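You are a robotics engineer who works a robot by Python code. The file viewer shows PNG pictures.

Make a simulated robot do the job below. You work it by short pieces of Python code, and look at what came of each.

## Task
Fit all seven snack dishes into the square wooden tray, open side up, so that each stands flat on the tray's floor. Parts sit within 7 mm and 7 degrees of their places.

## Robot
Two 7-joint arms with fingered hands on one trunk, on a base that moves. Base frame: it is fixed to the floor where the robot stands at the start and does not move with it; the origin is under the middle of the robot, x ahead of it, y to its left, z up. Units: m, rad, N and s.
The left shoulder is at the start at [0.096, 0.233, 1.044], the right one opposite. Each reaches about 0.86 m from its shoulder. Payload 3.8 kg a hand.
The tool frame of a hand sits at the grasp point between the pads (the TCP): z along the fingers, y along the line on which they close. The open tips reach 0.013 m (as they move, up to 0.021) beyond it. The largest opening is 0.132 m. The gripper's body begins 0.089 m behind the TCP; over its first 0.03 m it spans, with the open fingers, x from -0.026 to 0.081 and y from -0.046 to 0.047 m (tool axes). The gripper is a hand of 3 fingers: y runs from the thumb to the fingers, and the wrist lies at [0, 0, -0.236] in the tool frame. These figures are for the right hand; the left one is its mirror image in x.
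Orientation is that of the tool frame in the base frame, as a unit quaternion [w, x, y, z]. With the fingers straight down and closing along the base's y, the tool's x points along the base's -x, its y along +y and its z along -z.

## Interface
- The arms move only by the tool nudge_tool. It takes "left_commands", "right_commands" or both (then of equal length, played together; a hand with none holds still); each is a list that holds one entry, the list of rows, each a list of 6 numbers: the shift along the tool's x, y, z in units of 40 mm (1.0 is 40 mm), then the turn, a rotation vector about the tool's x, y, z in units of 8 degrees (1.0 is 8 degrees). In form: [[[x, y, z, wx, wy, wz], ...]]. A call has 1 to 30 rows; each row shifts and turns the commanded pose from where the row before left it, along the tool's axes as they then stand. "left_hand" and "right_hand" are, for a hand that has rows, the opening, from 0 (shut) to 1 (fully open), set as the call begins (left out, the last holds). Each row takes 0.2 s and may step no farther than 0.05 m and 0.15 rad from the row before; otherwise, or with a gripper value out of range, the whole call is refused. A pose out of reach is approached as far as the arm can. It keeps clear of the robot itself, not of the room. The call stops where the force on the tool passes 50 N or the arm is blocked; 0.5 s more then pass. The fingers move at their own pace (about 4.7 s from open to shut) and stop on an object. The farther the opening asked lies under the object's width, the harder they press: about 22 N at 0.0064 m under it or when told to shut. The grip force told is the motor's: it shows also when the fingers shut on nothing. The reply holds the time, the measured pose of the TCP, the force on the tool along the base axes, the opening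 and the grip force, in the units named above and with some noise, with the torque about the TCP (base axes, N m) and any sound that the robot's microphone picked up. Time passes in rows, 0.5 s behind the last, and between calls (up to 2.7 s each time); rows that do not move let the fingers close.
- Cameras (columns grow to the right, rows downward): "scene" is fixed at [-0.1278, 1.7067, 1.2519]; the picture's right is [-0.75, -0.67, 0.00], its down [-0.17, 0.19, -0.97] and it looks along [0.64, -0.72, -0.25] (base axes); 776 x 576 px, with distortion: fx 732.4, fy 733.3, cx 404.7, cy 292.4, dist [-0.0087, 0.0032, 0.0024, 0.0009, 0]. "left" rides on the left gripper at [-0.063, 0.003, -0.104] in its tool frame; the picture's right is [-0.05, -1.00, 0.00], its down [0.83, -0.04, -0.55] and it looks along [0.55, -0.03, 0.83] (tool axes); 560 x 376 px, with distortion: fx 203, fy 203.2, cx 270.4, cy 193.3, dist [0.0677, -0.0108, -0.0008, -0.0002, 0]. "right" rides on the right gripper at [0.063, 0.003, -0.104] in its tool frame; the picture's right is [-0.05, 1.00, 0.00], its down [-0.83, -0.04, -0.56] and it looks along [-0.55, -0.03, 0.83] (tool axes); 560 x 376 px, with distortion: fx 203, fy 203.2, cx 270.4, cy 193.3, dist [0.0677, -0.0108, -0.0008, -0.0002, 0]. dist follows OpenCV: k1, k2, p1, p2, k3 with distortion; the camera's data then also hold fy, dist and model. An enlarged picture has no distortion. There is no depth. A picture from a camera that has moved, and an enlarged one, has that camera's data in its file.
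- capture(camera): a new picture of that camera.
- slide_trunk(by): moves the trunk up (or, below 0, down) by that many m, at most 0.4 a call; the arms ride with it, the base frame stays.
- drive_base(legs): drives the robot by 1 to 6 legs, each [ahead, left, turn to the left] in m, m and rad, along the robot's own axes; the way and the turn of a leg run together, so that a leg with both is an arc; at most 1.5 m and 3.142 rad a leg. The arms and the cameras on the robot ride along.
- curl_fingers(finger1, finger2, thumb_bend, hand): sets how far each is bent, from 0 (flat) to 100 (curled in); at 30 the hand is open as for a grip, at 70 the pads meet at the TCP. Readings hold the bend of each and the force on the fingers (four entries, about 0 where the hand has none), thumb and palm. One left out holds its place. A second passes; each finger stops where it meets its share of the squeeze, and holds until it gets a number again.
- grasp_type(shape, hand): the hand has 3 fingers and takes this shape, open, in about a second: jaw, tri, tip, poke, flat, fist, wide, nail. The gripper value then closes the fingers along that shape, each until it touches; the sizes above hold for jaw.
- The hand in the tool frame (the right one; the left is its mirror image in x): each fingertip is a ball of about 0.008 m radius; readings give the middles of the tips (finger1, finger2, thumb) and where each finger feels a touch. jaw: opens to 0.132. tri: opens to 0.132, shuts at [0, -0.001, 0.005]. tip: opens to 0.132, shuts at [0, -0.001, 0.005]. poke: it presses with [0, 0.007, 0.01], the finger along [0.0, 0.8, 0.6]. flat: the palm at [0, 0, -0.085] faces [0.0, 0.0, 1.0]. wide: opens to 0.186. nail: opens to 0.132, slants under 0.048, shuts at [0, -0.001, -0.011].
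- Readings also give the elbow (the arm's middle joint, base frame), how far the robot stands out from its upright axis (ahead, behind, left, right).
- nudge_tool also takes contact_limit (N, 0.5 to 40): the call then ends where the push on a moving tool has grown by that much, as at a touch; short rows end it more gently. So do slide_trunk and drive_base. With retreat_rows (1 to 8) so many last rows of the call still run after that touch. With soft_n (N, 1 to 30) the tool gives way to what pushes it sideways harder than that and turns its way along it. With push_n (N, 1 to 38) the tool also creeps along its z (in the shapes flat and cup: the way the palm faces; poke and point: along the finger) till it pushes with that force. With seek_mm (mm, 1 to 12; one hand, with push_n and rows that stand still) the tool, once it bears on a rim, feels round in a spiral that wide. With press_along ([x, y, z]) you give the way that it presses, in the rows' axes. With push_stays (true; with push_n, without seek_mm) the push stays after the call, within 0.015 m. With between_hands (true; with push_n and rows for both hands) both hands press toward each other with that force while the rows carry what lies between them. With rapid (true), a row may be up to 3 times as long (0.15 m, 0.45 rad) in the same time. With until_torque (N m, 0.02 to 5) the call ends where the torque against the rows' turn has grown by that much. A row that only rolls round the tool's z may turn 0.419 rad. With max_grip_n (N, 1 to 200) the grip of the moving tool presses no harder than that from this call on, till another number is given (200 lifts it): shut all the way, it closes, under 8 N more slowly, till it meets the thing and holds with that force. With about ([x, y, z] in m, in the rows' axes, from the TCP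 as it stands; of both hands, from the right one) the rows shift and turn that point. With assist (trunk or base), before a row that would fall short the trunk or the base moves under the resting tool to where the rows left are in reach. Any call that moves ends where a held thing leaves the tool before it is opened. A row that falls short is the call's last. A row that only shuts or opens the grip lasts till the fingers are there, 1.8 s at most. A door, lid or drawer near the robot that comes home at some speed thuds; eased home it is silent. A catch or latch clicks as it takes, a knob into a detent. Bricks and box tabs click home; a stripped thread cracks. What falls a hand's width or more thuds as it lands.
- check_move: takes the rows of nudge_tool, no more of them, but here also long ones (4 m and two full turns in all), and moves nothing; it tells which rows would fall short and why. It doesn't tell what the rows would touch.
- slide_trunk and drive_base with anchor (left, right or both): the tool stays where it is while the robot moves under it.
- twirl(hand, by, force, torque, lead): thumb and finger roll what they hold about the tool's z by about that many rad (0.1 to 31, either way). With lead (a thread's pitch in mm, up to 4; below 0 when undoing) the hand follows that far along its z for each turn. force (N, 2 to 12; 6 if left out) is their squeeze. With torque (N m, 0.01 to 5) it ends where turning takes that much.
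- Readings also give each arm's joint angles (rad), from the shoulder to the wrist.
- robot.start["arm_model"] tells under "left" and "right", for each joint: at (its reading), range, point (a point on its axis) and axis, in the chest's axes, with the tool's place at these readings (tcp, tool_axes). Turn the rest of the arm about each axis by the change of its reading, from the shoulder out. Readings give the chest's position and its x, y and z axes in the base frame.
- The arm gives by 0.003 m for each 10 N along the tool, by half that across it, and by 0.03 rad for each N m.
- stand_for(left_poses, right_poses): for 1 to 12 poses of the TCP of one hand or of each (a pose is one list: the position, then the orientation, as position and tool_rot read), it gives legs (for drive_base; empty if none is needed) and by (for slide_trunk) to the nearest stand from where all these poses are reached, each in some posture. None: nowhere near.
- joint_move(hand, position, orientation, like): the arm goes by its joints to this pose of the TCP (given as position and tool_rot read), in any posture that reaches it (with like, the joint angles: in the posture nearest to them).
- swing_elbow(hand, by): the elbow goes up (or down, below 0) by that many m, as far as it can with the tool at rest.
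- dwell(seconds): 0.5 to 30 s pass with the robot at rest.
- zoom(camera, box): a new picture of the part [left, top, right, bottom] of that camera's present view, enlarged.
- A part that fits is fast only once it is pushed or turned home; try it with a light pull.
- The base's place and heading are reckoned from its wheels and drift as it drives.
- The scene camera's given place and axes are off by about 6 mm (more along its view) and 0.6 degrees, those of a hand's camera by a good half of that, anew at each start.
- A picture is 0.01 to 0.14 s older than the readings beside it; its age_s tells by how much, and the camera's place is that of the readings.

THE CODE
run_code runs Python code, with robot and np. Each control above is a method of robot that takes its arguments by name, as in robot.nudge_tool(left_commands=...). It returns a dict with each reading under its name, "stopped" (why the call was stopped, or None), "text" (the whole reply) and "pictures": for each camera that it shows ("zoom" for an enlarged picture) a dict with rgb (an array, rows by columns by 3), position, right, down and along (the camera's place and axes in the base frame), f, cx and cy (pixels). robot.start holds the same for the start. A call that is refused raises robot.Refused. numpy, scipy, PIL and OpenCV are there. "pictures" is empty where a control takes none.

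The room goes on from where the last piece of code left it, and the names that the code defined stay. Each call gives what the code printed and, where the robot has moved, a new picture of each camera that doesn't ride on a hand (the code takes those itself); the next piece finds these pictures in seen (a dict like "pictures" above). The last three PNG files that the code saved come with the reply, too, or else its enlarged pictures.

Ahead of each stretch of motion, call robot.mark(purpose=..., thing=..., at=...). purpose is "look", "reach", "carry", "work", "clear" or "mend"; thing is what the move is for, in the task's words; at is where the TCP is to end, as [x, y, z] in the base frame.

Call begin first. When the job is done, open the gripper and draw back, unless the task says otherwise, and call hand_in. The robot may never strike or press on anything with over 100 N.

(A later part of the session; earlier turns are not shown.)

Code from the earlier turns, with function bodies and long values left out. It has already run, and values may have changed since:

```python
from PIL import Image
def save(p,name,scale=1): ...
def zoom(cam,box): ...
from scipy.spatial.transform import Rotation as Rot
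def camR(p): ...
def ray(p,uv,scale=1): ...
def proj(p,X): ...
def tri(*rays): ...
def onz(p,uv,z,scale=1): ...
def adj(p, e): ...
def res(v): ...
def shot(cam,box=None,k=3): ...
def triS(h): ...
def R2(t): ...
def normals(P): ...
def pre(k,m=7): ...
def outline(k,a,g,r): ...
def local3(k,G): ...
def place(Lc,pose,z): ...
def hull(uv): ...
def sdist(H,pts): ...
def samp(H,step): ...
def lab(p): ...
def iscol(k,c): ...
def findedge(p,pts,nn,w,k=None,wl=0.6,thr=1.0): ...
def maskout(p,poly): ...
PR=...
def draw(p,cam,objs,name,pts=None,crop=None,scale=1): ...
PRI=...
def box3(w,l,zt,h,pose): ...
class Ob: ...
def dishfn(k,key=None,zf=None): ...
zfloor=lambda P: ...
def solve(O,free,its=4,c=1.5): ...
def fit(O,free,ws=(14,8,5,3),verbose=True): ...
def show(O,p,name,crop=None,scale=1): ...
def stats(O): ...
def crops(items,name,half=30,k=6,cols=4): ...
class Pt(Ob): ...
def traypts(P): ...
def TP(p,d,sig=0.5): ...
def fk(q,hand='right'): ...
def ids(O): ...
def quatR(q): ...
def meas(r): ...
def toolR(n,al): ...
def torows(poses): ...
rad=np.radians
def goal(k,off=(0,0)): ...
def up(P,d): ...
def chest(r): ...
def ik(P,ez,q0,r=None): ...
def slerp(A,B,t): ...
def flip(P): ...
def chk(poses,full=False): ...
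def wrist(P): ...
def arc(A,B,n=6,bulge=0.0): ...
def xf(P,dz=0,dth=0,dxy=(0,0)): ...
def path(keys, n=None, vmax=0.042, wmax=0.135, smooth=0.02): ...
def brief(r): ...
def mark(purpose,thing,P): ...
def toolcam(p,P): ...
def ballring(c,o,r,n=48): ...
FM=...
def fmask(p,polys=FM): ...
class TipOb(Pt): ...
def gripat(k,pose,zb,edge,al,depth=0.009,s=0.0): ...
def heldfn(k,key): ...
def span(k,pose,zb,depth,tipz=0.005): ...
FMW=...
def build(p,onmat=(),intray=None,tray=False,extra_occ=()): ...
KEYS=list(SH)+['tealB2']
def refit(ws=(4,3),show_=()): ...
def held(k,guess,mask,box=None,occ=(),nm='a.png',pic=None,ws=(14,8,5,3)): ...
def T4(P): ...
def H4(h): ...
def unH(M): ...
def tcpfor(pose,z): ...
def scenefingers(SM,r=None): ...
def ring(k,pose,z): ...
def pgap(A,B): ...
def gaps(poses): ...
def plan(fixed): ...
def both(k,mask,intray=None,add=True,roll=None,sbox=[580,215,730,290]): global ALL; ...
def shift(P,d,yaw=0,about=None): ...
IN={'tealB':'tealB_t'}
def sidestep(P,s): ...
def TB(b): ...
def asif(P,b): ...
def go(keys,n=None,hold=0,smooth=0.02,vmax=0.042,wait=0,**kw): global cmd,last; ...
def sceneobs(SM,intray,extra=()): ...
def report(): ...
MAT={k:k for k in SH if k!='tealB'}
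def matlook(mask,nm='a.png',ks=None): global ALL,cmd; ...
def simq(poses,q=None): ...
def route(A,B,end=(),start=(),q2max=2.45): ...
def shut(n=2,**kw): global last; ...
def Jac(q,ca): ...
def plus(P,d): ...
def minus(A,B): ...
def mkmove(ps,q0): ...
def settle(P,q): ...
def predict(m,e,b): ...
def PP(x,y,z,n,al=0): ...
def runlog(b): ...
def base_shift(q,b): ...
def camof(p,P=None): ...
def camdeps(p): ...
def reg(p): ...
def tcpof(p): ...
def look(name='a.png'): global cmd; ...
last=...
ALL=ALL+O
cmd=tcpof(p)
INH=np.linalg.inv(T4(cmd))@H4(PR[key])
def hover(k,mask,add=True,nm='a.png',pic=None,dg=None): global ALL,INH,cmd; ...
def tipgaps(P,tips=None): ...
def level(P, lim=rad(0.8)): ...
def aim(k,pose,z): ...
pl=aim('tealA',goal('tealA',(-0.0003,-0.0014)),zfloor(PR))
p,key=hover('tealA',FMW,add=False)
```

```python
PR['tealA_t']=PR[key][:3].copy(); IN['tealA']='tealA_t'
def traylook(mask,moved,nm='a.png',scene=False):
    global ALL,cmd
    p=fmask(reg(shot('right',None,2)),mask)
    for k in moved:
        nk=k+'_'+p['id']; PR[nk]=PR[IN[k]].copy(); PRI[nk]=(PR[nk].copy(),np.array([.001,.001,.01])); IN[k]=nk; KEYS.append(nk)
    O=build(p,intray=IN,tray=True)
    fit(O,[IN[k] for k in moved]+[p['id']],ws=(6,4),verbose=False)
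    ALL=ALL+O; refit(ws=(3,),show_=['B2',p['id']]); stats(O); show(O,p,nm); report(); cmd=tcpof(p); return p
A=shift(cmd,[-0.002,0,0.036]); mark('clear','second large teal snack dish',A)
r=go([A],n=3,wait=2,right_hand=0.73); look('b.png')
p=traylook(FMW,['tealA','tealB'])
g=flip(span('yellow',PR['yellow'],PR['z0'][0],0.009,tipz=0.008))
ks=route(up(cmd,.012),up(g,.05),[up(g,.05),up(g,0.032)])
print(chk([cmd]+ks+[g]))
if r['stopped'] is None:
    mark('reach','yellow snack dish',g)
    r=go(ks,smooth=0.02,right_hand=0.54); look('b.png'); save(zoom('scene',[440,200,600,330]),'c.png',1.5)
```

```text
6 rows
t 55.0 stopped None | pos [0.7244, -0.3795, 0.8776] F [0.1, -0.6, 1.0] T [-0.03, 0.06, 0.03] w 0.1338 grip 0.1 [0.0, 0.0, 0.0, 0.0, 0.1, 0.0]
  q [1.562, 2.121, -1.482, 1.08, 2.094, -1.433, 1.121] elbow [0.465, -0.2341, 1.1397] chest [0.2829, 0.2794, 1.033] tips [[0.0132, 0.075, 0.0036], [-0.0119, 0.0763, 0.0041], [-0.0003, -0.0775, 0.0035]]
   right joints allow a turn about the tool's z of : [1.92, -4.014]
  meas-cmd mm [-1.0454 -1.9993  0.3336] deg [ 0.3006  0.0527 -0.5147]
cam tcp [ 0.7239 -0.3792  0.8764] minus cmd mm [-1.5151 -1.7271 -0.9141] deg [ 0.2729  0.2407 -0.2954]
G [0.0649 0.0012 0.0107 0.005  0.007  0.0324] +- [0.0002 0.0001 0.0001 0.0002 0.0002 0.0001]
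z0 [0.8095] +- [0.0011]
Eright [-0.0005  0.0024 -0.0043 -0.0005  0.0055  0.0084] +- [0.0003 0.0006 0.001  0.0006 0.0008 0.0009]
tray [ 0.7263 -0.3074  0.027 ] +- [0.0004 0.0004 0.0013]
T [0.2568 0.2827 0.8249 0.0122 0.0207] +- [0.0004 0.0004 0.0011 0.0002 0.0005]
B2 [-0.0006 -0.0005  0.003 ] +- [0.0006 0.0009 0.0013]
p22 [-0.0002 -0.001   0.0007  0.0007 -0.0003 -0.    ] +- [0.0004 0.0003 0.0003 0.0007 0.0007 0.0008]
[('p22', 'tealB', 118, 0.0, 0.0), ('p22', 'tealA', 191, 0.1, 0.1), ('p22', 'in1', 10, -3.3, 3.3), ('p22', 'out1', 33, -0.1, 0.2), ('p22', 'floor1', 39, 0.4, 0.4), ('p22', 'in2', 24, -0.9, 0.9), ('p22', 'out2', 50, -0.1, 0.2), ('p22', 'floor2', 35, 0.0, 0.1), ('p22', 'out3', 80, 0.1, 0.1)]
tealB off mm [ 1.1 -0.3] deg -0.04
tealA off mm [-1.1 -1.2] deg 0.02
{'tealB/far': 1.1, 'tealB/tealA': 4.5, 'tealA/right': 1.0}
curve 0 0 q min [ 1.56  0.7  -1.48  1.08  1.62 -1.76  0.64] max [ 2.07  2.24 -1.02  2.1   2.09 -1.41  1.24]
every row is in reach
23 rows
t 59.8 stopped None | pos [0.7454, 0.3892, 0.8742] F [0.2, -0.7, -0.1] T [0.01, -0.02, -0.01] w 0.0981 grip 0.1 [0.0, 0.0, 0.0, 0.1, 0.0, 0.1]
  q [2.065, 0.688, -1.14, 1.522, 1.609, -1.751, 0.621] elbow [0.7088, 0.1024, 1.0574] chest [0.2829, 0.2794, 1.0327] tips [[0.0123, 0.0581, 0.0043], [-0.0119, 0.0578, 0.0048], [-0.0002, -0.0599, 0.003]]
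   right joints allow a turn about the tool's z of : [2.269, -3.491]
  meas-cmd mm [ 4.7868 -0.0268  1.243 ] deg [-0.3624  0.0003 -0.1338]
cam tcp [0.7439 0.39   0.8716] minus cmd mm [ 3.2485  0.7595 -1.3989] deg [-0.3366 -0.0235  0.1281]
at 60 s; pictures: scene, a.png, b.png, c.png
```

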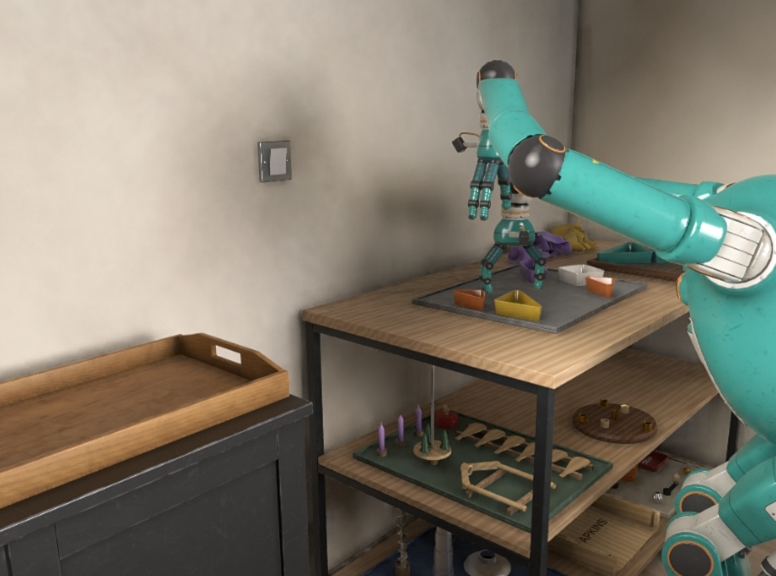

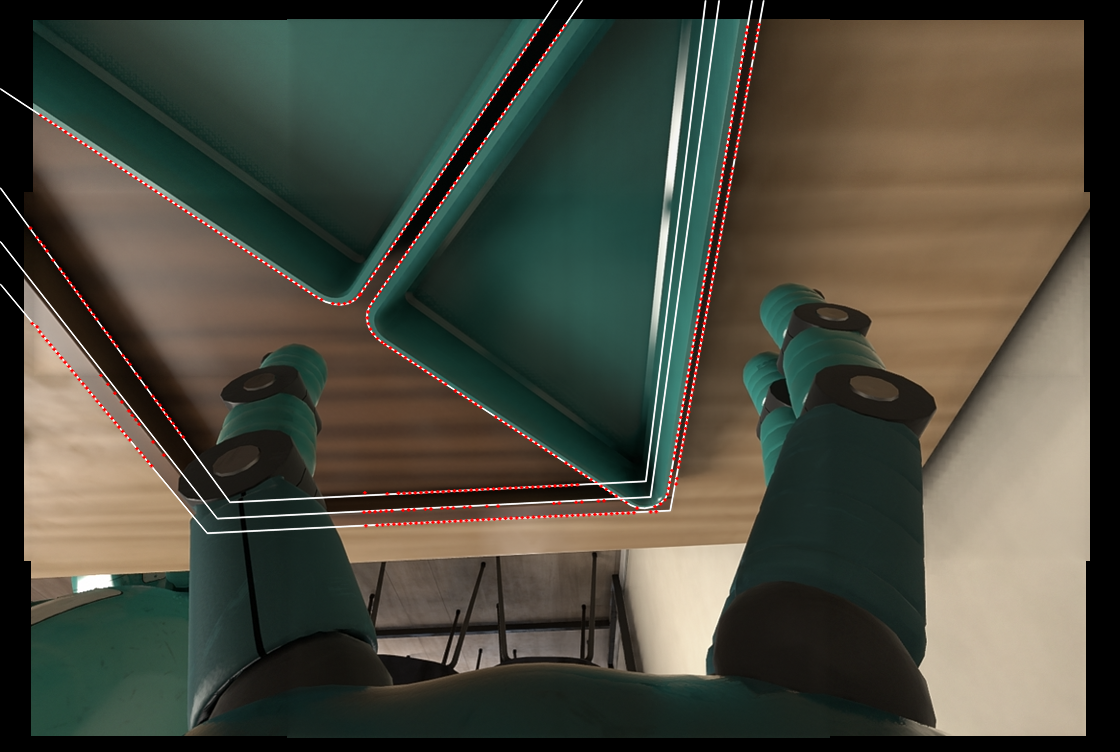

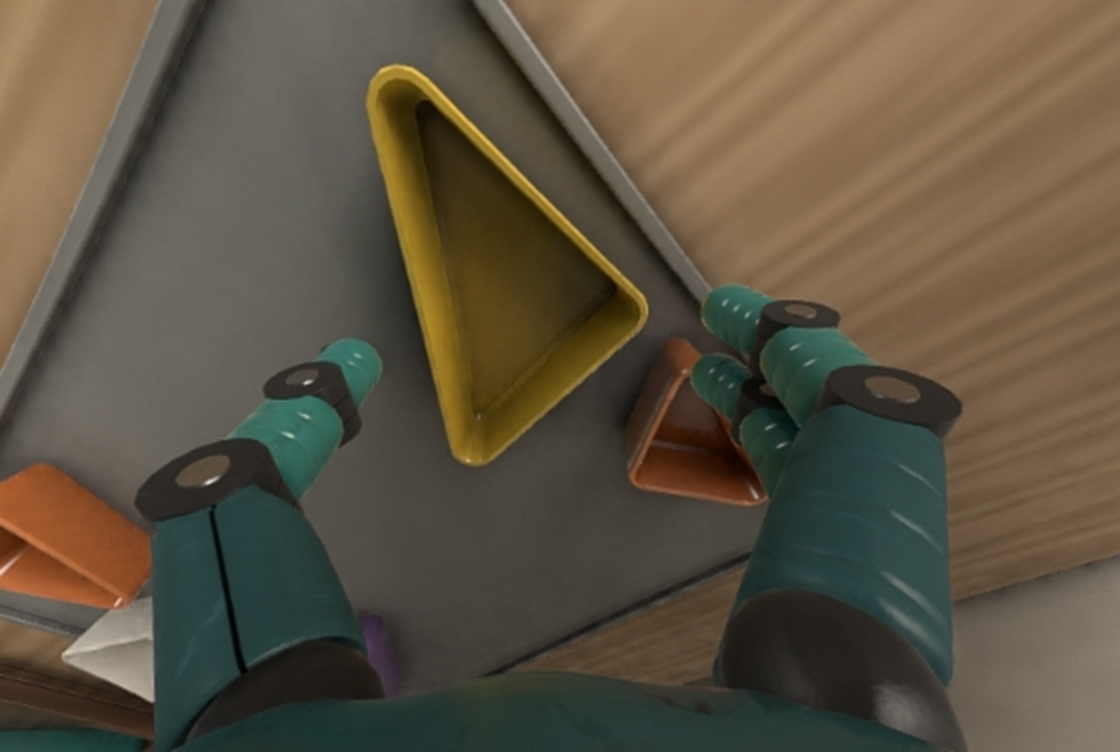

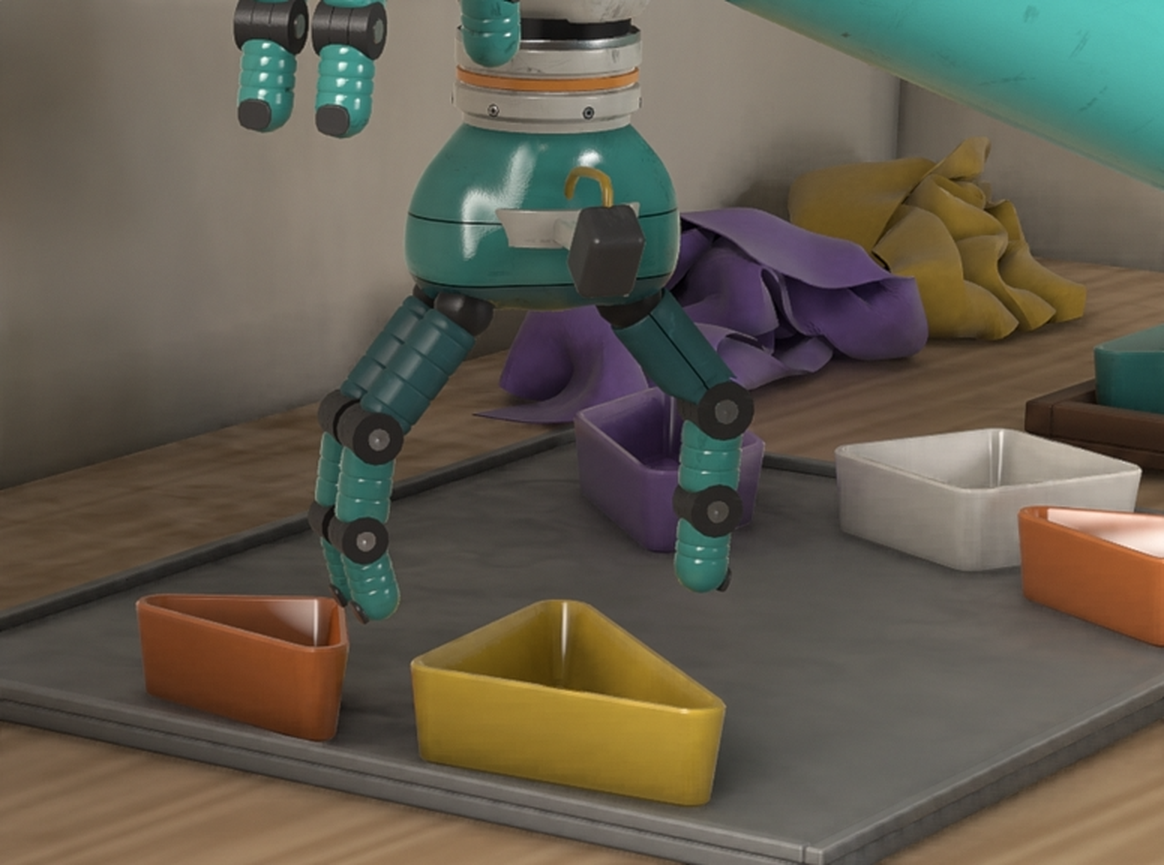

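```python
def fingers(tips):
    # rough finger model in the tool frame: tip, last knuckle, middle knuckle, root
    out=[]
    for i,t in enumerate(tips):
        t=np.array(t,float); y=abs(t[1]); sg=-1 if i==2 else 1
        if i<2: a1=np.interp(y,[.007,.019,.04,.058,.067,.078],[60,56,42,28,12,0]); a2=np.interp(y,[.007,.019,.04,.058,.067,.078],[30,24,8,-5,-14,-20])
        else: a1=np.interp(y,[.007,.019,.04,.06,.067,.08],[38,32,18,6,0,-16]); a2=a1-2
        k1=t+0.023*np.array([0,sg*np.sin(rad(a1)),-np.cos(rad(a1))]); k2=k1+0.031*np.array([0,sg*np.sin(rad(a2)),-np.cos(rad(a2))])
        out.append([t,k1,k2,np.array([t[0],sg*0.027,-0.085])])
    return out
def automask(tips=None):
    cam=toolcam(dict(f=406,cx=540.8,cy=386.6),PR); polys=[FM[2]]
    for F in fingers(tips or last['right_fingertips']):
        rr=[0.0105,0.016,0.019,0.019]
        for j in range(3): polys.append(hull(proj(cam,np.r_[ballring(F[j],cam['position'],rr[j]),ballring(F[j+1],cam['position'],rr[j+1])])).clip(-500,2500))
    return polys
p=matlook(automask(),ks=['yellow','orangeB','B2'])
im=p['rgb'].copy(); im[~p['valid']]=im[~p['valid']]//2+np.array([80,0,0],np.uint8); Image.fromarray(im).save('b.png')
def clear(P,tips,dishes):
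    out=[]
    for F in fingers(tips):
        pts=np.array([F[0]+(F[1]-F[0])*t for t in np.linspace(0,1,12)])@P[1].T+P[0]; rr=np.linspace(.008,.009,12); d={}
        for k,(pose,zb) in dishes.items():
            h=sdist(ring(k,pose,PR['G'][5]),pts[:,:2]); dz=pts[:,2]-zb-PR['G'][5]
            hh=np.abs(h+0.002+np.maximum(-dz,0)*0.12)-0.002
            v=(np.where(dz>0,np.hypot(np.maximum(hh,0),dz),hh)-rr).min()
            if v<0.015: d[k]=round(float(v)*1000,1)
        out.append(d)
    return out
onm=lambda:{k:(PR[v],PR['z0'][0]) for k,v in MAT.items()}
def tipsat(w): y=w/2+0.009; return [[.012,y,.0045],[-.012,y,.0048],[0,-y-.002,.003]]
g0=flip(span('yellow',PR['yellow'],PR['z0'][0],0.008,tipz=0.0045))
for w in (0.092,0.088):
    for dy in (-0.003,-0.005,-0.007):
        for dx in (0,0.002):
            P=(g0[0]+g0[1]@[dx,dy,0],g0[1]); print(w,dx,dy,clear(P,tipsat(w),onm()),clear(up(P,.008),tipsat(w),onm())[1])
```

```text
G [0.0649 0.0013 0.0107 0.0051 0.007  0.0325] +- [0.0002 0.0001 0.0001 0.0002 0.0002 0.0001]
z0 [0.8094] +- [0.0011]
Eright [-0.0002  0.0024 -0.0043 -0.0007  0.005   0.0085] +- [0.0003 0.0006 0.001  0.0006 0.0008 0.0009]
tray [ 0.7264 -0.3073  0.0268] +- [0.0004 0.0004 0.0013]
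T [0.2568 0.2826 0.8249 0.0122 0.0207] +- [0.0004 0.0004 0.0011 0.0002 0.0005]
p23 [ 0.0003  0.0001 -0.0011 -0.0002 -0.0003 -0.0003] +- [0.0004 0.0004 0.0003 0.0008 0.0007 0.0007]
yellow [ 0.7334  0.3791 -2.2155] +- [0.0004 0.0005 0.002 ]
orangeB [0.842  0.4064 1.441 ] +- [0.0006 0.0006 0.0082]
B2 [-0.001  -0.0004  0.0039] +- [0.0004 0.0007 0.0009]
[('p23', 'yellow', 155, -0.0, 0.1), ('p23', 'orangeA', 15, -0.2, 0.5), ('p23', 'orangeB', 7, 0.0, 0.4), ('p23', 'white', 10, -0.2, 0.4)]
0.092 0 -0.003 [{'yellow': 5.7}, {'yellow': 5.8, 'orangeB': 4.6}, {'yellow': 10.8}] {'yellow': 4.8, 'orangeB': 6.4}
0.092 0.002 -0.003 [{'yellow': 6.9}, {'yellow': 4.9, 'orangeB': 6.5}, {'yellow': 10.8}] {'yellow': 4.0, 'orangeB': 8.3}
0.092 0 -0.005 [{'yellow': 4.1}, {'yellow': 4.2, 'orangeB': 5.2}, {'yellow': 12.8}] {'yellow': 3.2, 'orangeB': 7.1}
0.092 0.002 -0.005 [{'yellow': 5.4}, {'yellow': 3.1, 'orangeB': 7.1}, {'yellow': 12.8}] {'yellow': 2.1, 'orangeB': 8.9}
0.092 0 -0.007 [{'yellow': 2.6}, {'yellow': 2.6, 'orangeB': 5.8}, {'yellow': 14.8}] {'yellow': 1.6, 'orangeB': 8.1}
0.092 0.002 -0.007 [{'yellow': 3.8}, {'yellow': 1.4, 'orangeB': 7.7}, {'yellow': 14.8}] {'yellow': 0.4, 'orangeB': 9.6}
0.088 0 -0.003 [{'yellow': 4.1}, {'yellow': 4.2, 'orangeB': 5.1}, {'yellow': 8.9}] {'yellow': 3.2, 'orangeB': 7.0}
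0.088 0.002 -0.003 [{'yellow': 5.4}, {'yellow': 3.1, 'orangeB': 6.9}, {'yellow': 8.9}] {'yellow': 2.1, 'orangeB': 8.8}
0.088 0 -0.005 [{'yellow': 2.6}, {'yellow': 2.6, 'orangeB': 5.7}, {'yellow': 10.9}] {'yellow': 1.6, 'orangeB': 7.9}
0.088 0.002 -0.005 [{'yellow': 3.8}, {'yellow': 1.4, 'orangeB': 7.5}, {'yellow': 10.9}] {'yellow': 0.4, 'orangeB': 9.5}
0.088 0 -0.007 [{'yellow': 1.0}, {'yellow': 1.0, 'orangeB': 6.3}, {'yellow': 12.9}] {'yellow': 0.0, 'orangeB': 9.1}
0.088 0.002 -0.007 [{'yellow': 2.2}, {'yellow': -0.2, 'orangeB': 8.1}, {'yellow': 12.9}] {'yellow': -1.2, 'orangeB': 10.5}
at 60 s; pictures: a.png, b.png
```

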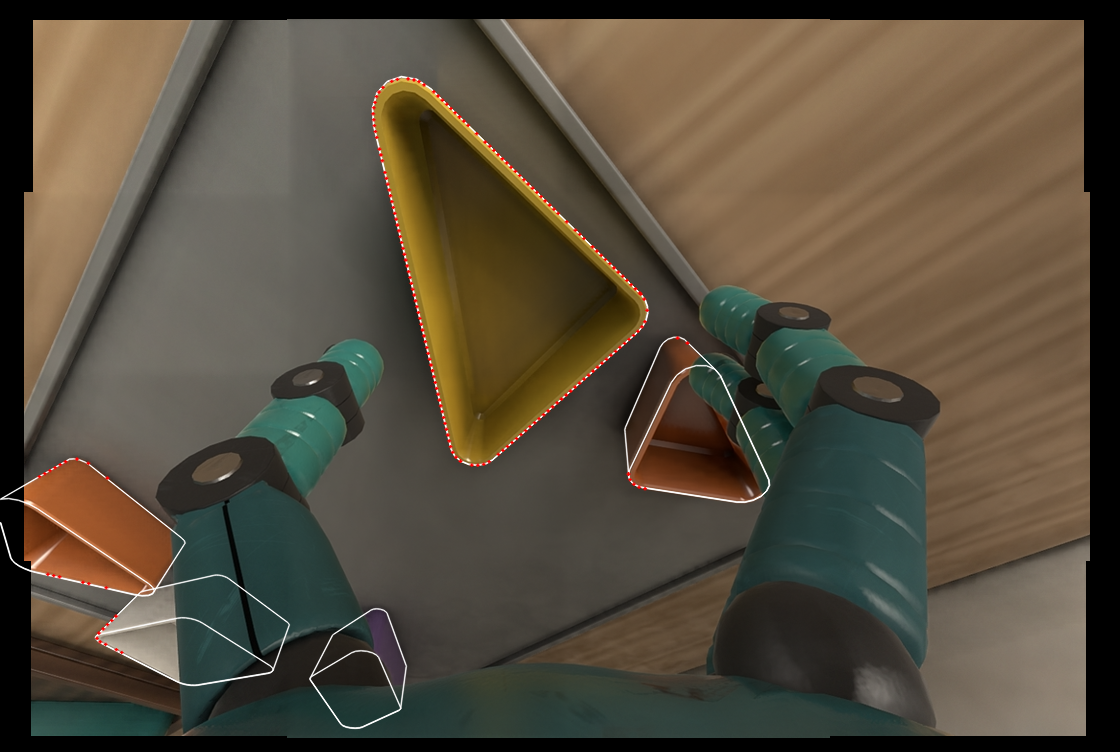

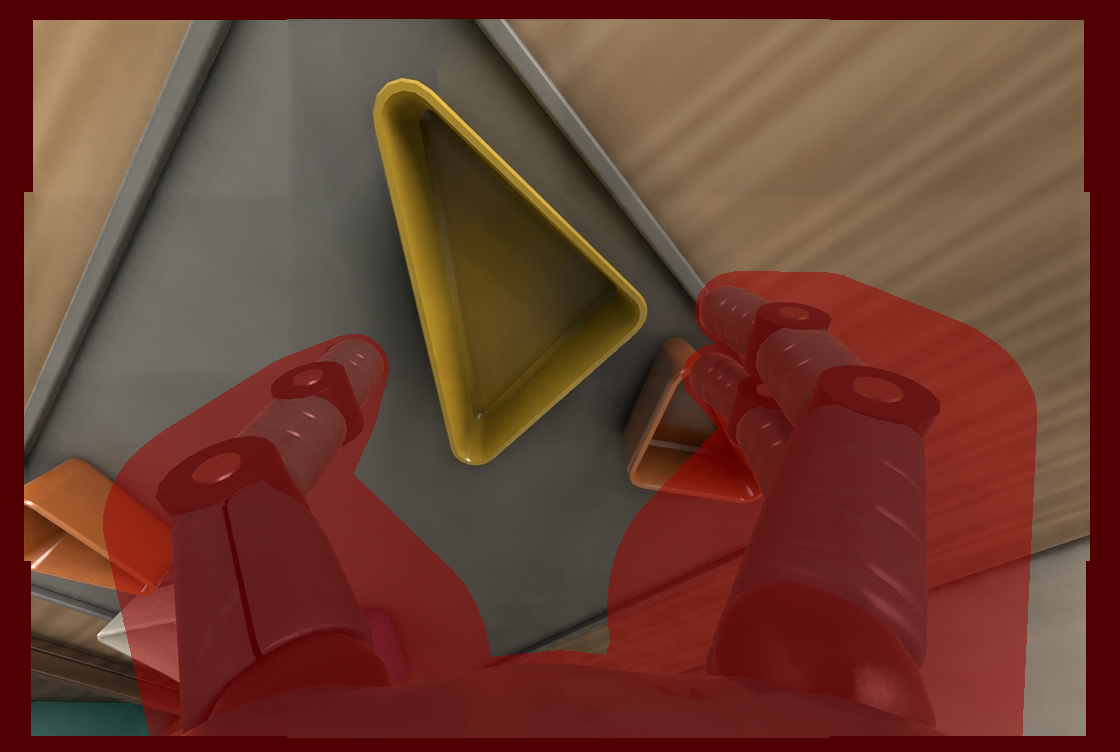

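```python
def automask(tips=None):
    cam=toolcam(dict(f=406,cx=540.8,cy=386.6),PR); polys=[FM[2]]
    for F in fingers(tips or last['right_fingertips']):
        rr=[0.0105,0.014,0.0155,0.014]; F[3][1]=np.sign(F[3][1])*0.030
        for j in range(3): polys.append(hull(proj(cam,np.r_[ballring(F[j],cam['position'],rr[j]),ballring(F[j+1],cam['position'],rr[j+1])])).clip(-500,2500))
    return polys
def inhand(k,guess=None,box=[130,0,430,330],nm='a.png',ws=(14,8,5,3)):
    global INH
    p,o,key=held(k,unH(T4(cmd)@INH) if guess is None else guess,automask(),box,nm=nm,ws=ws)
    INH=np.linalg.inv(T4(tcpof(p)))@H4(PR[key]); print('rim centre in tool',(INH@[0,0,PR['G'][5],1])[:3]); return PR[key]
g0=flip(span('yellow',PR['yellow'],PR['z0'][0],0.0085,tipz=0.0045)); g=(g0[0]+g0[1]@[0.0003,-0.0033,0],g0[1])
mark('reach','yellow snack dish',g)
r=go([up(g,0.019),g],n=5,smooth=0.003,right_hand=0.505); look('b.png')
inhand('yellow',np.r_[PR['yellow'],PR['z0'][0],0,0])
apex=INH@[-0.055,0,0.0323,1]; print('apex in tool',apex)
if r['stopped'] is None and abs(apex[0])<0.0025 and np.linalg.norm(r['right_wrist_force'])<3:
    shut(max_grip_n=15); look('b.png'); inhand('yellow')
save(zoom('scene',[440,220,570,330]),'c.png',1.5)
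```

```text
5 rows
t 61.3 stopped None | pos [0.739, 0.3839, 0.8403] F [0.8, 0.0, 0.2] T [-0.01, 0.01, 0.0] w 0.0928 grip 0.1 [0.0, 0.0, 0.1, 0.0, 0.0, 0.0]
  q [2.016, 0.714, -1.18, 1.59, 1.58, -1.677, 0.648] elbow [0.7096, 0.0884, 1.0425] chest [0.2832, 0.279, 1.0301] tips [[0.0122, 0.0552, 0.0049], [-0.0114, 0.0542, 0.0045], [0.0002, -0.0558, 0.0047]]
   right joints allow a turn about the tool's z of : [2.269, -3.491]
  meas-cmd mm [ 0.34   -2.775   2.4433] deg [ 0.3625 -0.0002 -0.039 ]
cam tcp [0.7362 0.387  0.8386] minus cmd mm [-2.4501  0.3175  0.7259] deg [ 0.2737 -0.0862  0.1982]
held yellow xy [0.7315 0.3797] yaw -126.98 z 0.8092 tilt [-0.54  0.76] sd [0.0002 0.0002 0.0033 0.0004 0.008  0.0175] rim above tcp mm 3.1
[('p24', 'held', 169, 0.1, 0.1)]
rim centre in tool [-0.0007 -0.0081 -0.0031]
apex in tool [-0.001   0.0469 -0.0019  1.    ]
t 63.0 stopped None | pos [0.7392, 0.3837, 0.8402] F [-0.3, 0.3, -0.6] T [0.0, -0.01, -0.01] w 0.072 grip 14.8 [7.0, 7.9, 0.0, 0.0, 14.9, 0.0]
  q [2.016, 0.714, -1.18, 1.59, 1.581, -1.677, 0.648] elbow [0.7096, 0.0884, 1.0425] chest [0.2833, 0.279, 1.0301] tips [[0.0115, 0.0425, 0.0054], [-0.0123, 0.0443, 0.0059], [0.0001, -0.046, 0.0042]]
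   left_mean force : [-0.09, 0.19, -0.02]
   right_mean force : [0.01, -0.14, -0.03]
   right_touch : [[0.0079, 0.0388, 0.0036], [-0.0082, 0.0402, 0.0052], [0.0003, -0.0401, 0.0004]]
   right joints allow a turn about the tool's z of : [2.269, -3.491]
cam tcp [0.7364 0.3868 0.8385] minus cmd mm [ 0.2311 -0.1471 -0.1141] deg [-0.0081  0.0232 -0.0393]
held yellow xy [0.7295 0.3767] yaw -127.13 z 0.8093 tilt [-0.67  0.94] sd [0.0002 0.0002 0.0038 0.0003 0.0081 0.0171] rim above tcp mm 3.3
[('p25', 'held', 150, 0.0, 0.1)]
rim centre in tool [-0.0007 -0.0117 -0.0033]
at 63 s; pictures: scene, b.png, a.png, c.png
```

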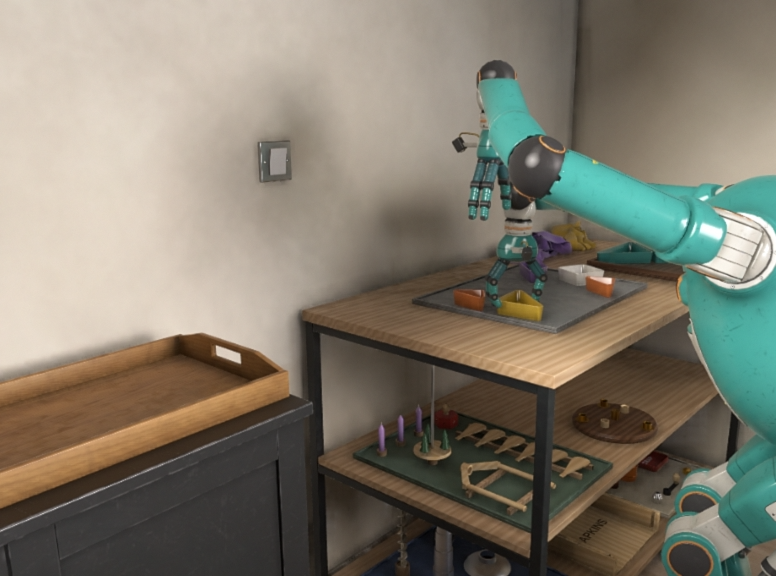

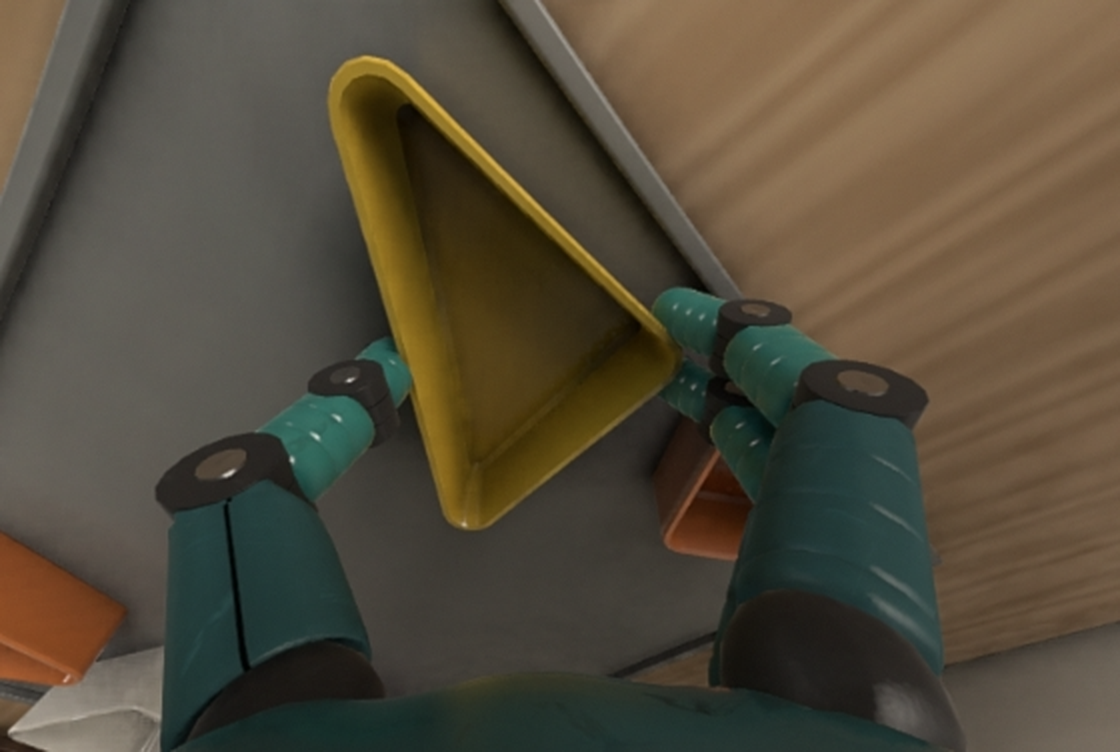

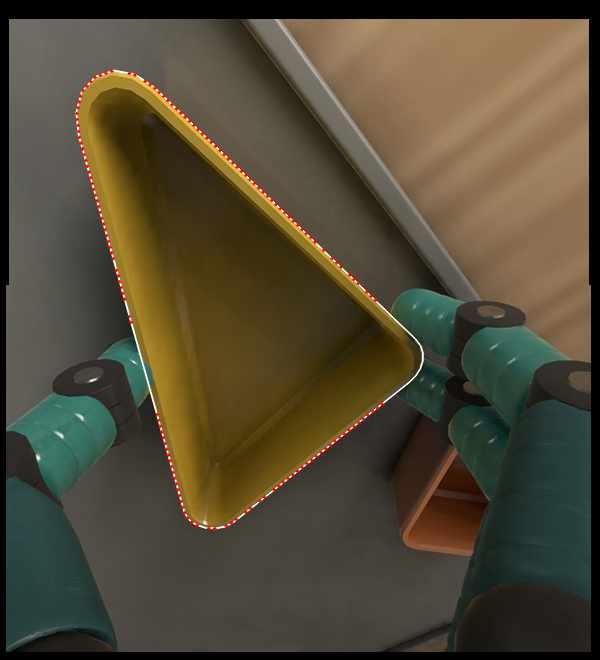

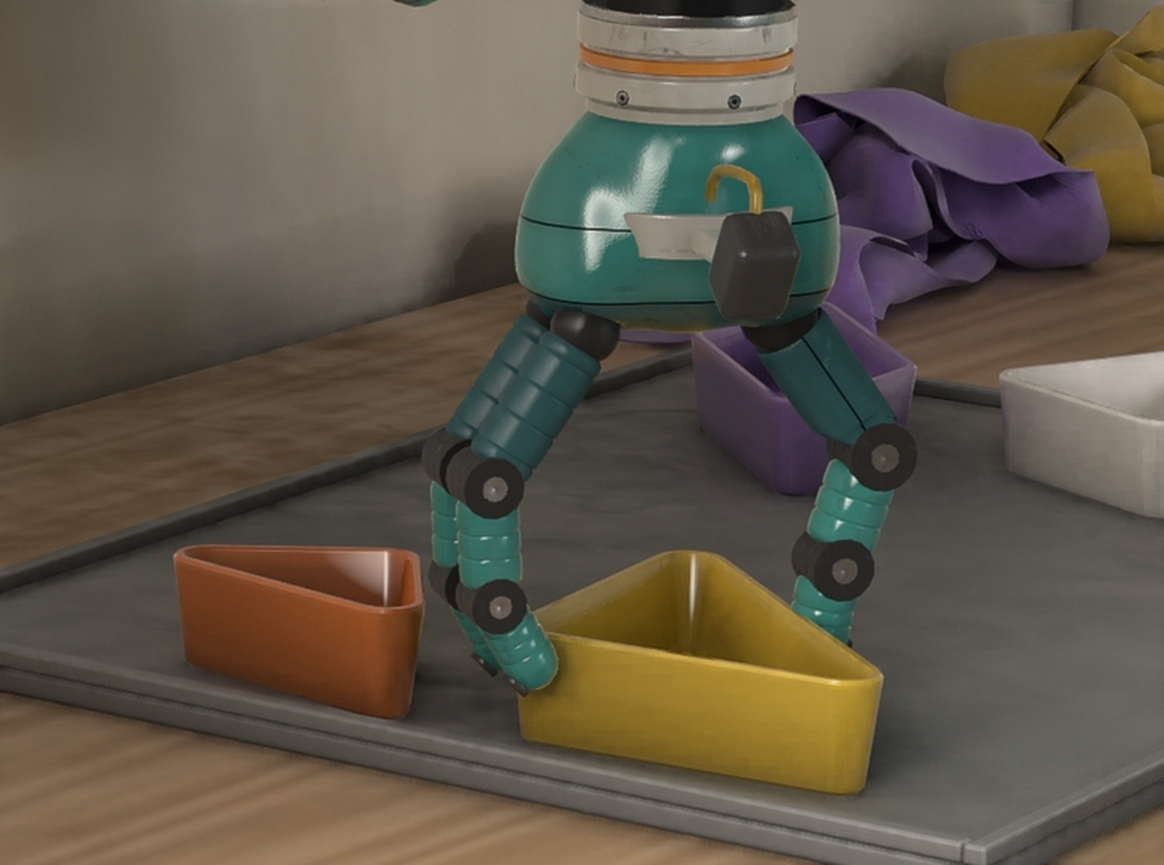

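```python
def level(P,lim=rad(1.7)):
    d=Rot.from_matrix(P[1]@cmd[1].T); z=d.apply([0,0,1]); return np.hypot(z[0],z[1])<lim
def liftcheck(k,dz=0.05,n=4):
    I0=INH.copy()
    r=go([up(cmd,dz)],n=n); look('b.png'); inhand(k)
    D_=INH@np.linalg.inv(I0); rv=np.degrees(Rot.from_matrix(D_[:3,:3]).as_rotvec()); print('slip mm',D_[:3,3]*1000,'deg',rv)
    return r['stopped'] is None and np.linalg.norm(D_[:3,3])<0.0015 and np.linalg.norm(rv)<2
def carry(k,off,h=0.042,n=18):
    pl=aim(k,goal(k,off),zfloor(PR))
    ks=route(up(cmd,0.008),up(pl,.058),[up(pl,.058),up(pl,h)]); print(chk([cmd]+ks+[pl]),simq(path([cmd]+ks+[pl]))[-1].round(2))
    r=go(ks,n=n,smooth=0.012); look('b.png'); return r
MAT.pop('yellow'); GO=plan({k:PR[v] for k,v in IN.items()})
mark('carry','yellow snack dish',aim('yellow',goal('yellow'),zfloor(PR)))
if liftcheck('yellow'):
    carry('yellow',(0.001,-0.001),h=0.03)
    p,key=hover('yellow',automask())
```

```text
offsets {'yellow': [-0.8, 0.8], 'orangeA': [1.0, 0.8], 'orangeB': [-0.5, 0.3], 'white': [0.4, 0.4], 'purple': [-0.8, -0.2]}
gaps {'tealB/far': 1.1, 'tealB/tealA': 4.5, 'tealB/orangeA': 3.4, 'tealB/white': 3.6, 'tealA/right': 0.9, 'tealA/orangeB': 3.2, 'tealA/purple': 3.2, 'yellow/near': 1.4, 'yellow/left': 1.4, 'yellow/white': 3.6, 'yellow/purple': 3.2, 'orangeA/left': 1.4, 'orangeA/white': 3.3, 'orangeB/white': 3.3, 'orangeB/purple': 2.9, 'white/left': 6.7, 'purple/near': 1.3}
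5 rows
t 64.4 stopped None | pos [0.7381, 0.384, 0.8883] F [-0.1, -0.4, -2.1] T [0.03, -0.03, -0.01] w 0.0724 grip 14.9 [7.0, 7.9, 0.0, 0.0, 14.8, 0.0]
  q [2.086, 0.721, -1.129, 1.564, 1.641, -1.754, 0.646] elbow [0.7085, 0.0906, 1.0661] chest [0.2833, 0.279, 1.0301] tips [[0.0115, 0.0425, 0.0054], [-0.0123, 0.0443, 0.0059], [0.0001, -0.046, 0.0042]]
   right_touch : [[0.0079, 0.0395, 0.004], [-0.0086, 0.04, 0.005], [0.0003, -0.0404, 0.0013]]
   right joints allow a turn about the tool's z of : [2.269, -3.491]
  meas-cmd mm [ 1.659  -2.8454 -0.1685] deg [ 0.1695 -0.0811 -0.3066]
cam tcp [0.7368 0.3867 0.8879] minus cmd mm [ 0.3833 -0.1941 -0.5861] deg [ 0.1175  0.0059 -0.0109]
held yellow xy [0.73   0.3768] yaw -127.02 z 0.8584 tilt [-0.02  0.41] sd [0.0003 0.0001 0.0043 0.0004 0.0087 0.0215] rim above tcp mm 3.0
[('p26', 'held', 159, -0.0, 0.1)]
rim centre in tool [-0.0006 -0.0119 -0.003 ]
slip mm [ 0.1181 -0.1374  0.1346] deg [-0.7486 -0.1053 -0.1274]
curve 0.66 0 q min [ 1.59  0.72 -1.44  1.56  1.64 -1.78 -2.28] max [ 2.09  2.53 -0.92  2.02  2.03 -1.32  0.65]
every row is in reach [ 1.66  2.5  -1.52  2.04  1.96 -1.23 -2.27]
20 rows
t 68.9 stopped None | pos [0.6255, -0.2173, 0.8708] F [-0.7, 0.7, -2.1] T [-0.04, -0.04, 0.01] w 0.0723 grip 14.6 [7.0, 8.0, 0.0, 0.0, 14.7, 0.0]
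  q [1.667, 2.536, -1.456, 2.028, 1.983, -1.307, -2.271] elbow [0.3369, -0.2214, 1.1783] chest [0.2822, 0.2784, 1.0319] tips [[0.0115, 0.0425, 0.0054], [-0.0123, 0.0443, 0.0059], [0.0001, -0.046, 0.0042]]
   right_touch : [[0.0082, 0.0379, 0.0042], [-0.0081, 0.0394, 0.0048], [0.0004, -0.0408, 0.0011]]
   right joints allow a turn about the tool's z of : [5.236, -0.698]
  meas-cmd mm [-4.2356 -1.0072 -1.4763] deg [-0.454   0.012  -0.4515]
cam tcp [ 0.6251 -0.2164  0.8717] minus cmd mm [-4.657  -0.1514 -0.621 ] deg [-0.3996 -0.0952 -0.1616]
held yellow xy [ 0.634  -0.2246] yaw -43.74 z 0.8424 tilt [-1.09  0.26] sd [0.0001 0.0003 0.0044 0.0005 0.0238 0.0067] rim above tcp mm 3.2
[('p27', 'held', 153, 0.0, 0.1)]
G [0.065  0.0013 0.0107 0.0051 0.007  0.0325] +- [0.0002 0.0001 0.0001 0.0001 0.0002 0.0001]
z0 [0.8093] +- [0.001]
Eright [-0.0001  0.0022 -0.0044 -0.0008  0.0051  0.0081] +- [0.0003 0.0006 0.0009 0.0006 0.0007 0.0009]
tray [ 0.7265 -0.3072  0.0273] +- [0.0003 0.0003 0.0013]
T [0.2569 0.2827 0.8249 0.0122 0.0207] +- [0.0003 0.0004 0.001  0.0002 0.0005]
B2 [-0.0011 -0.0003  0.0038] +- [0.0004 0.0006 0.0009]
p27 [ 0.0002 -0.0003  0.0001  0.      0.      0.0002] +- [0.0004 0.0004 0.0004 0.0008 0.0008 0.0008]
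held vs nominal mm [-4.1 -1.6] yaw -0.33 above floor 29.6 tilt [-1.29  0.18]
corner heights [31.1 28.6 28.9]
gaps {'yellow/near': -2.3, 'yellow/left': 3.6}
[('p27', 'held', 157, 0.0, 0.1), ('p27', 'tealB', 36, 0.1, 0.1), ('p27', 'tealA', 47, -0.0, 0.1), ('p27', 'in1', 9, -0.7, 0.7), ('p27', 'out1', 9, 1.8, 1.8), ('p27', 'floor1', 11, -0.8, 0.8), ('p27', 'in2', 5, 0.2, 0.2)]
at 69 s; pictures: scene, b.png, a.png
```

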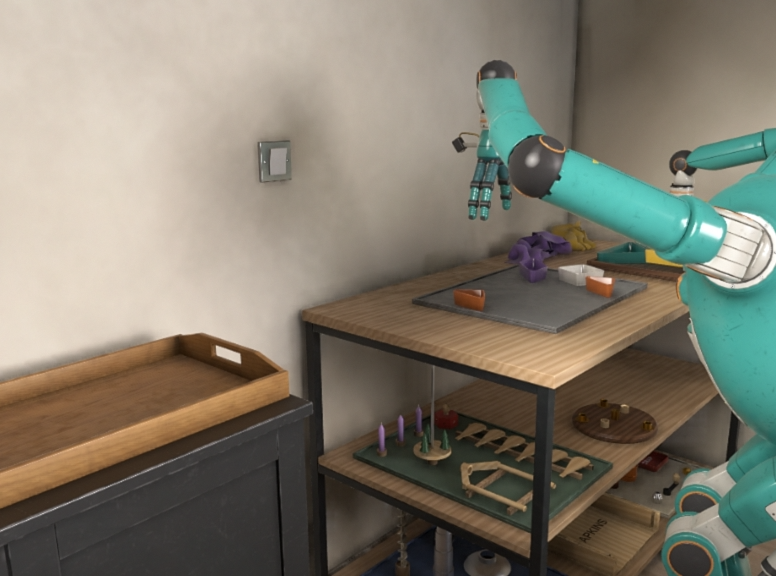

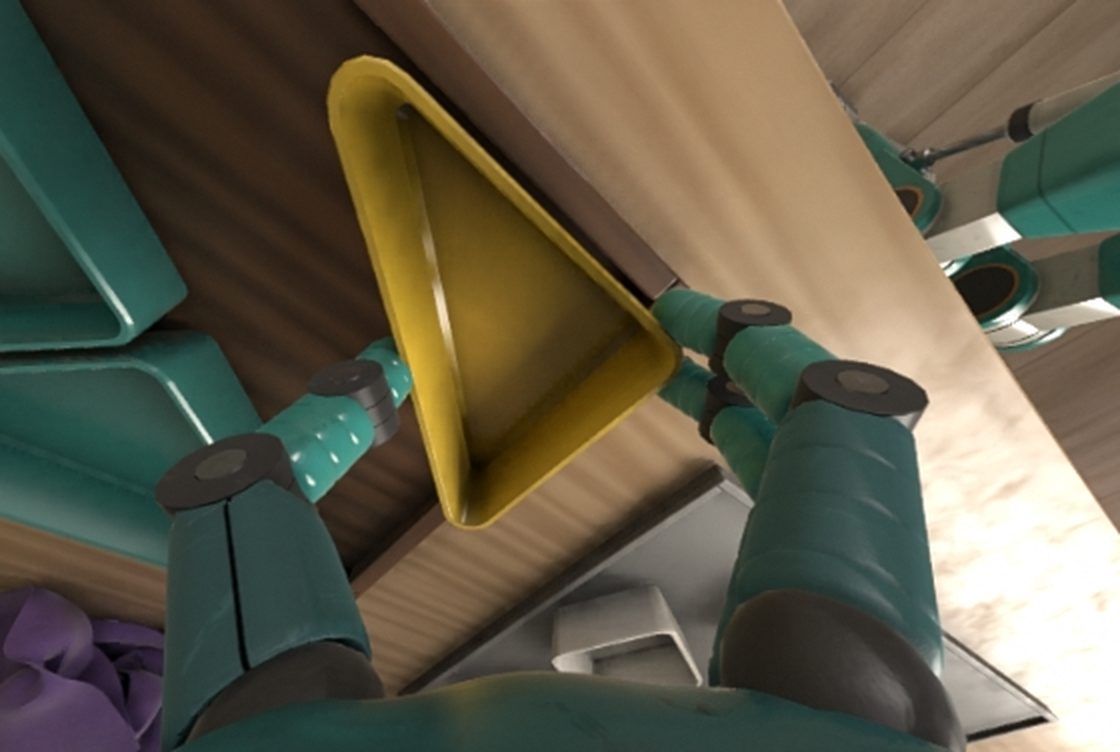

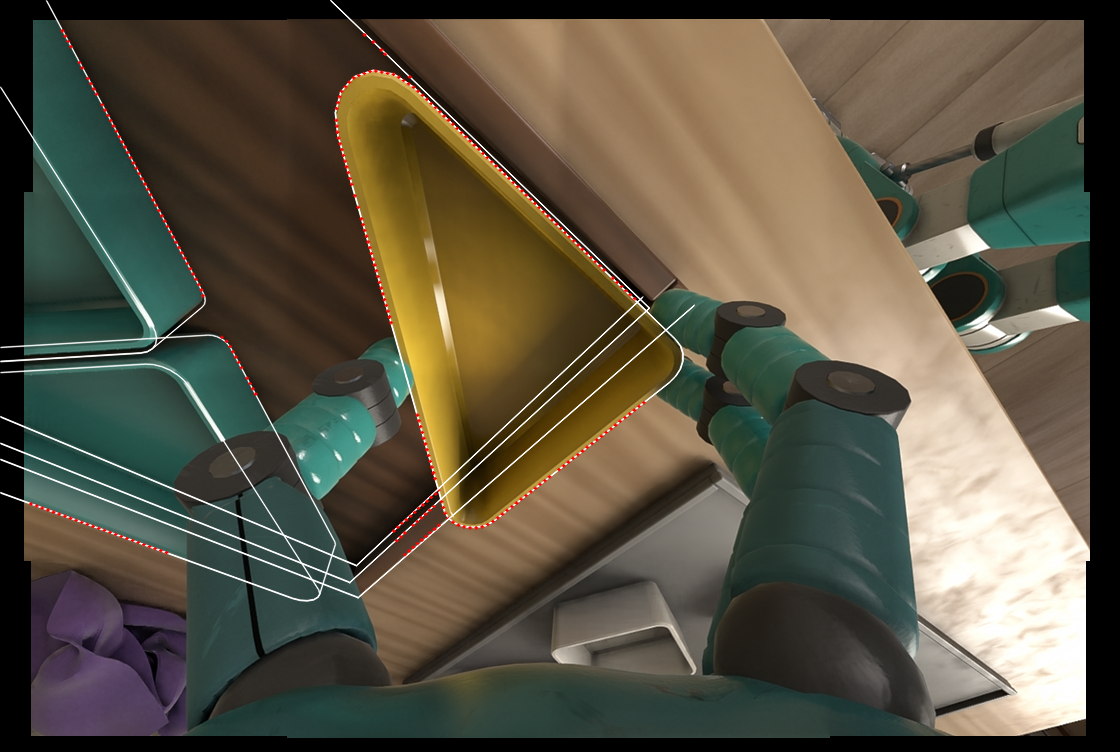

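```python
def aimv(k,pose,z):
    # hand upright, as it was when it took the standing dish
    c=(INH@[0,0,PR['G'][5],1])[:3]; R=toolR(0,0); v=R@INH[:3,0]; R=toolR(pose[2]-np.arctan2(v[1],v[0]),0)
    return np.r_[pose[:2],z+PR['G'][5]]-R@c,R
pl=aimv('yellow',goal('yellow',(0.0008,-0.0005)),zfloor(PR)); print(minus(pl,cmd))
mark('carry','yellow snack dish',pl)
r=go([up(pl,0.019),up(pl,0.0018)],n=6,smooth=0.002,contact_limit=4); look('b.png')
p,key=hover('yellow',automask(),add=False)
```

```text
[ 0.0048  0.0004 -0.0297 -0.0017 -0.0117  0.0057]
6 rows
t 70.8 stopped None | pos [0.6301, -0.2189, 0.8471] F [0.9, 0.5, -1.6] T [-0.03, 0.04, 0.01] w 0.0723 grip 14.8 [7.0, 7.9, 0.1, 0.0, 14.8, 0.0]
  q [1.658, 2.508, -1.52, 2.039, 1.95, -1.222, -2.265] elbow [0.3448, -0.2235, 1.1752] chest [0.2823, 0.2785, 1.0319] tips [[0.0115, 0.0425, 0.0054], [-0.0123, 0.0443, 0.0059], [0.0001, -0.046, 0.0042]]
   right_touch : [[0.0082, 0.0392, 0.0034], [-0.0081, 0.0402, 0.0052], [-0.0001, -0.0399, 0.0012]]
   right joints allow a turn about the tool's z of : [5.411, -0.698]
  meas-cmd mm [ 0.5984 -2.9782  3.5309] deg [ 0.1646  0.1963 -0.1404]
cam tcp [ 0.6299 -0.2164  0.8456] minus cmd mm [ 0.38   -0.4737  1.9922] deg [0.1782 0.0966 0.0592]
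held yellow xy [ 0.639  -0.2246] yaw -43.38 z 0.8164 tilt [-1.09 -0.36] sd [0.0001 0.0003 0.0044 0.0004 0.0233 0.0067] rim above tcp mm 3.3
[('p28', 'held', 158, 0.0, 0.1)]
held vs nominal mm [ 1.7 -1.6] yaw 0.06 above floor 4.2 tilt [-1.13 -0.39]
corner heights [5.3 4.  3.3]
gaps {'yellow/near': 3.8, 'yellow/left': 3.7}
[('p28', 'held', 159, 0.0, 0.1), ('p28', 'tealB', 39, -0.1, 0.1), ('p28', 'tealA', 41, 0.0, 0.0), ('p28', 'in1', 11, -0.6, 0.6), ('p28', 'out1', 13, 2.0, 2.0), ('p28', 'floor1', 2, -2.6, 2.6), ('p28', 'in2', 8, 0.0, 0.4)]
at 71 s; pictures: scene, b.png, a.png
```

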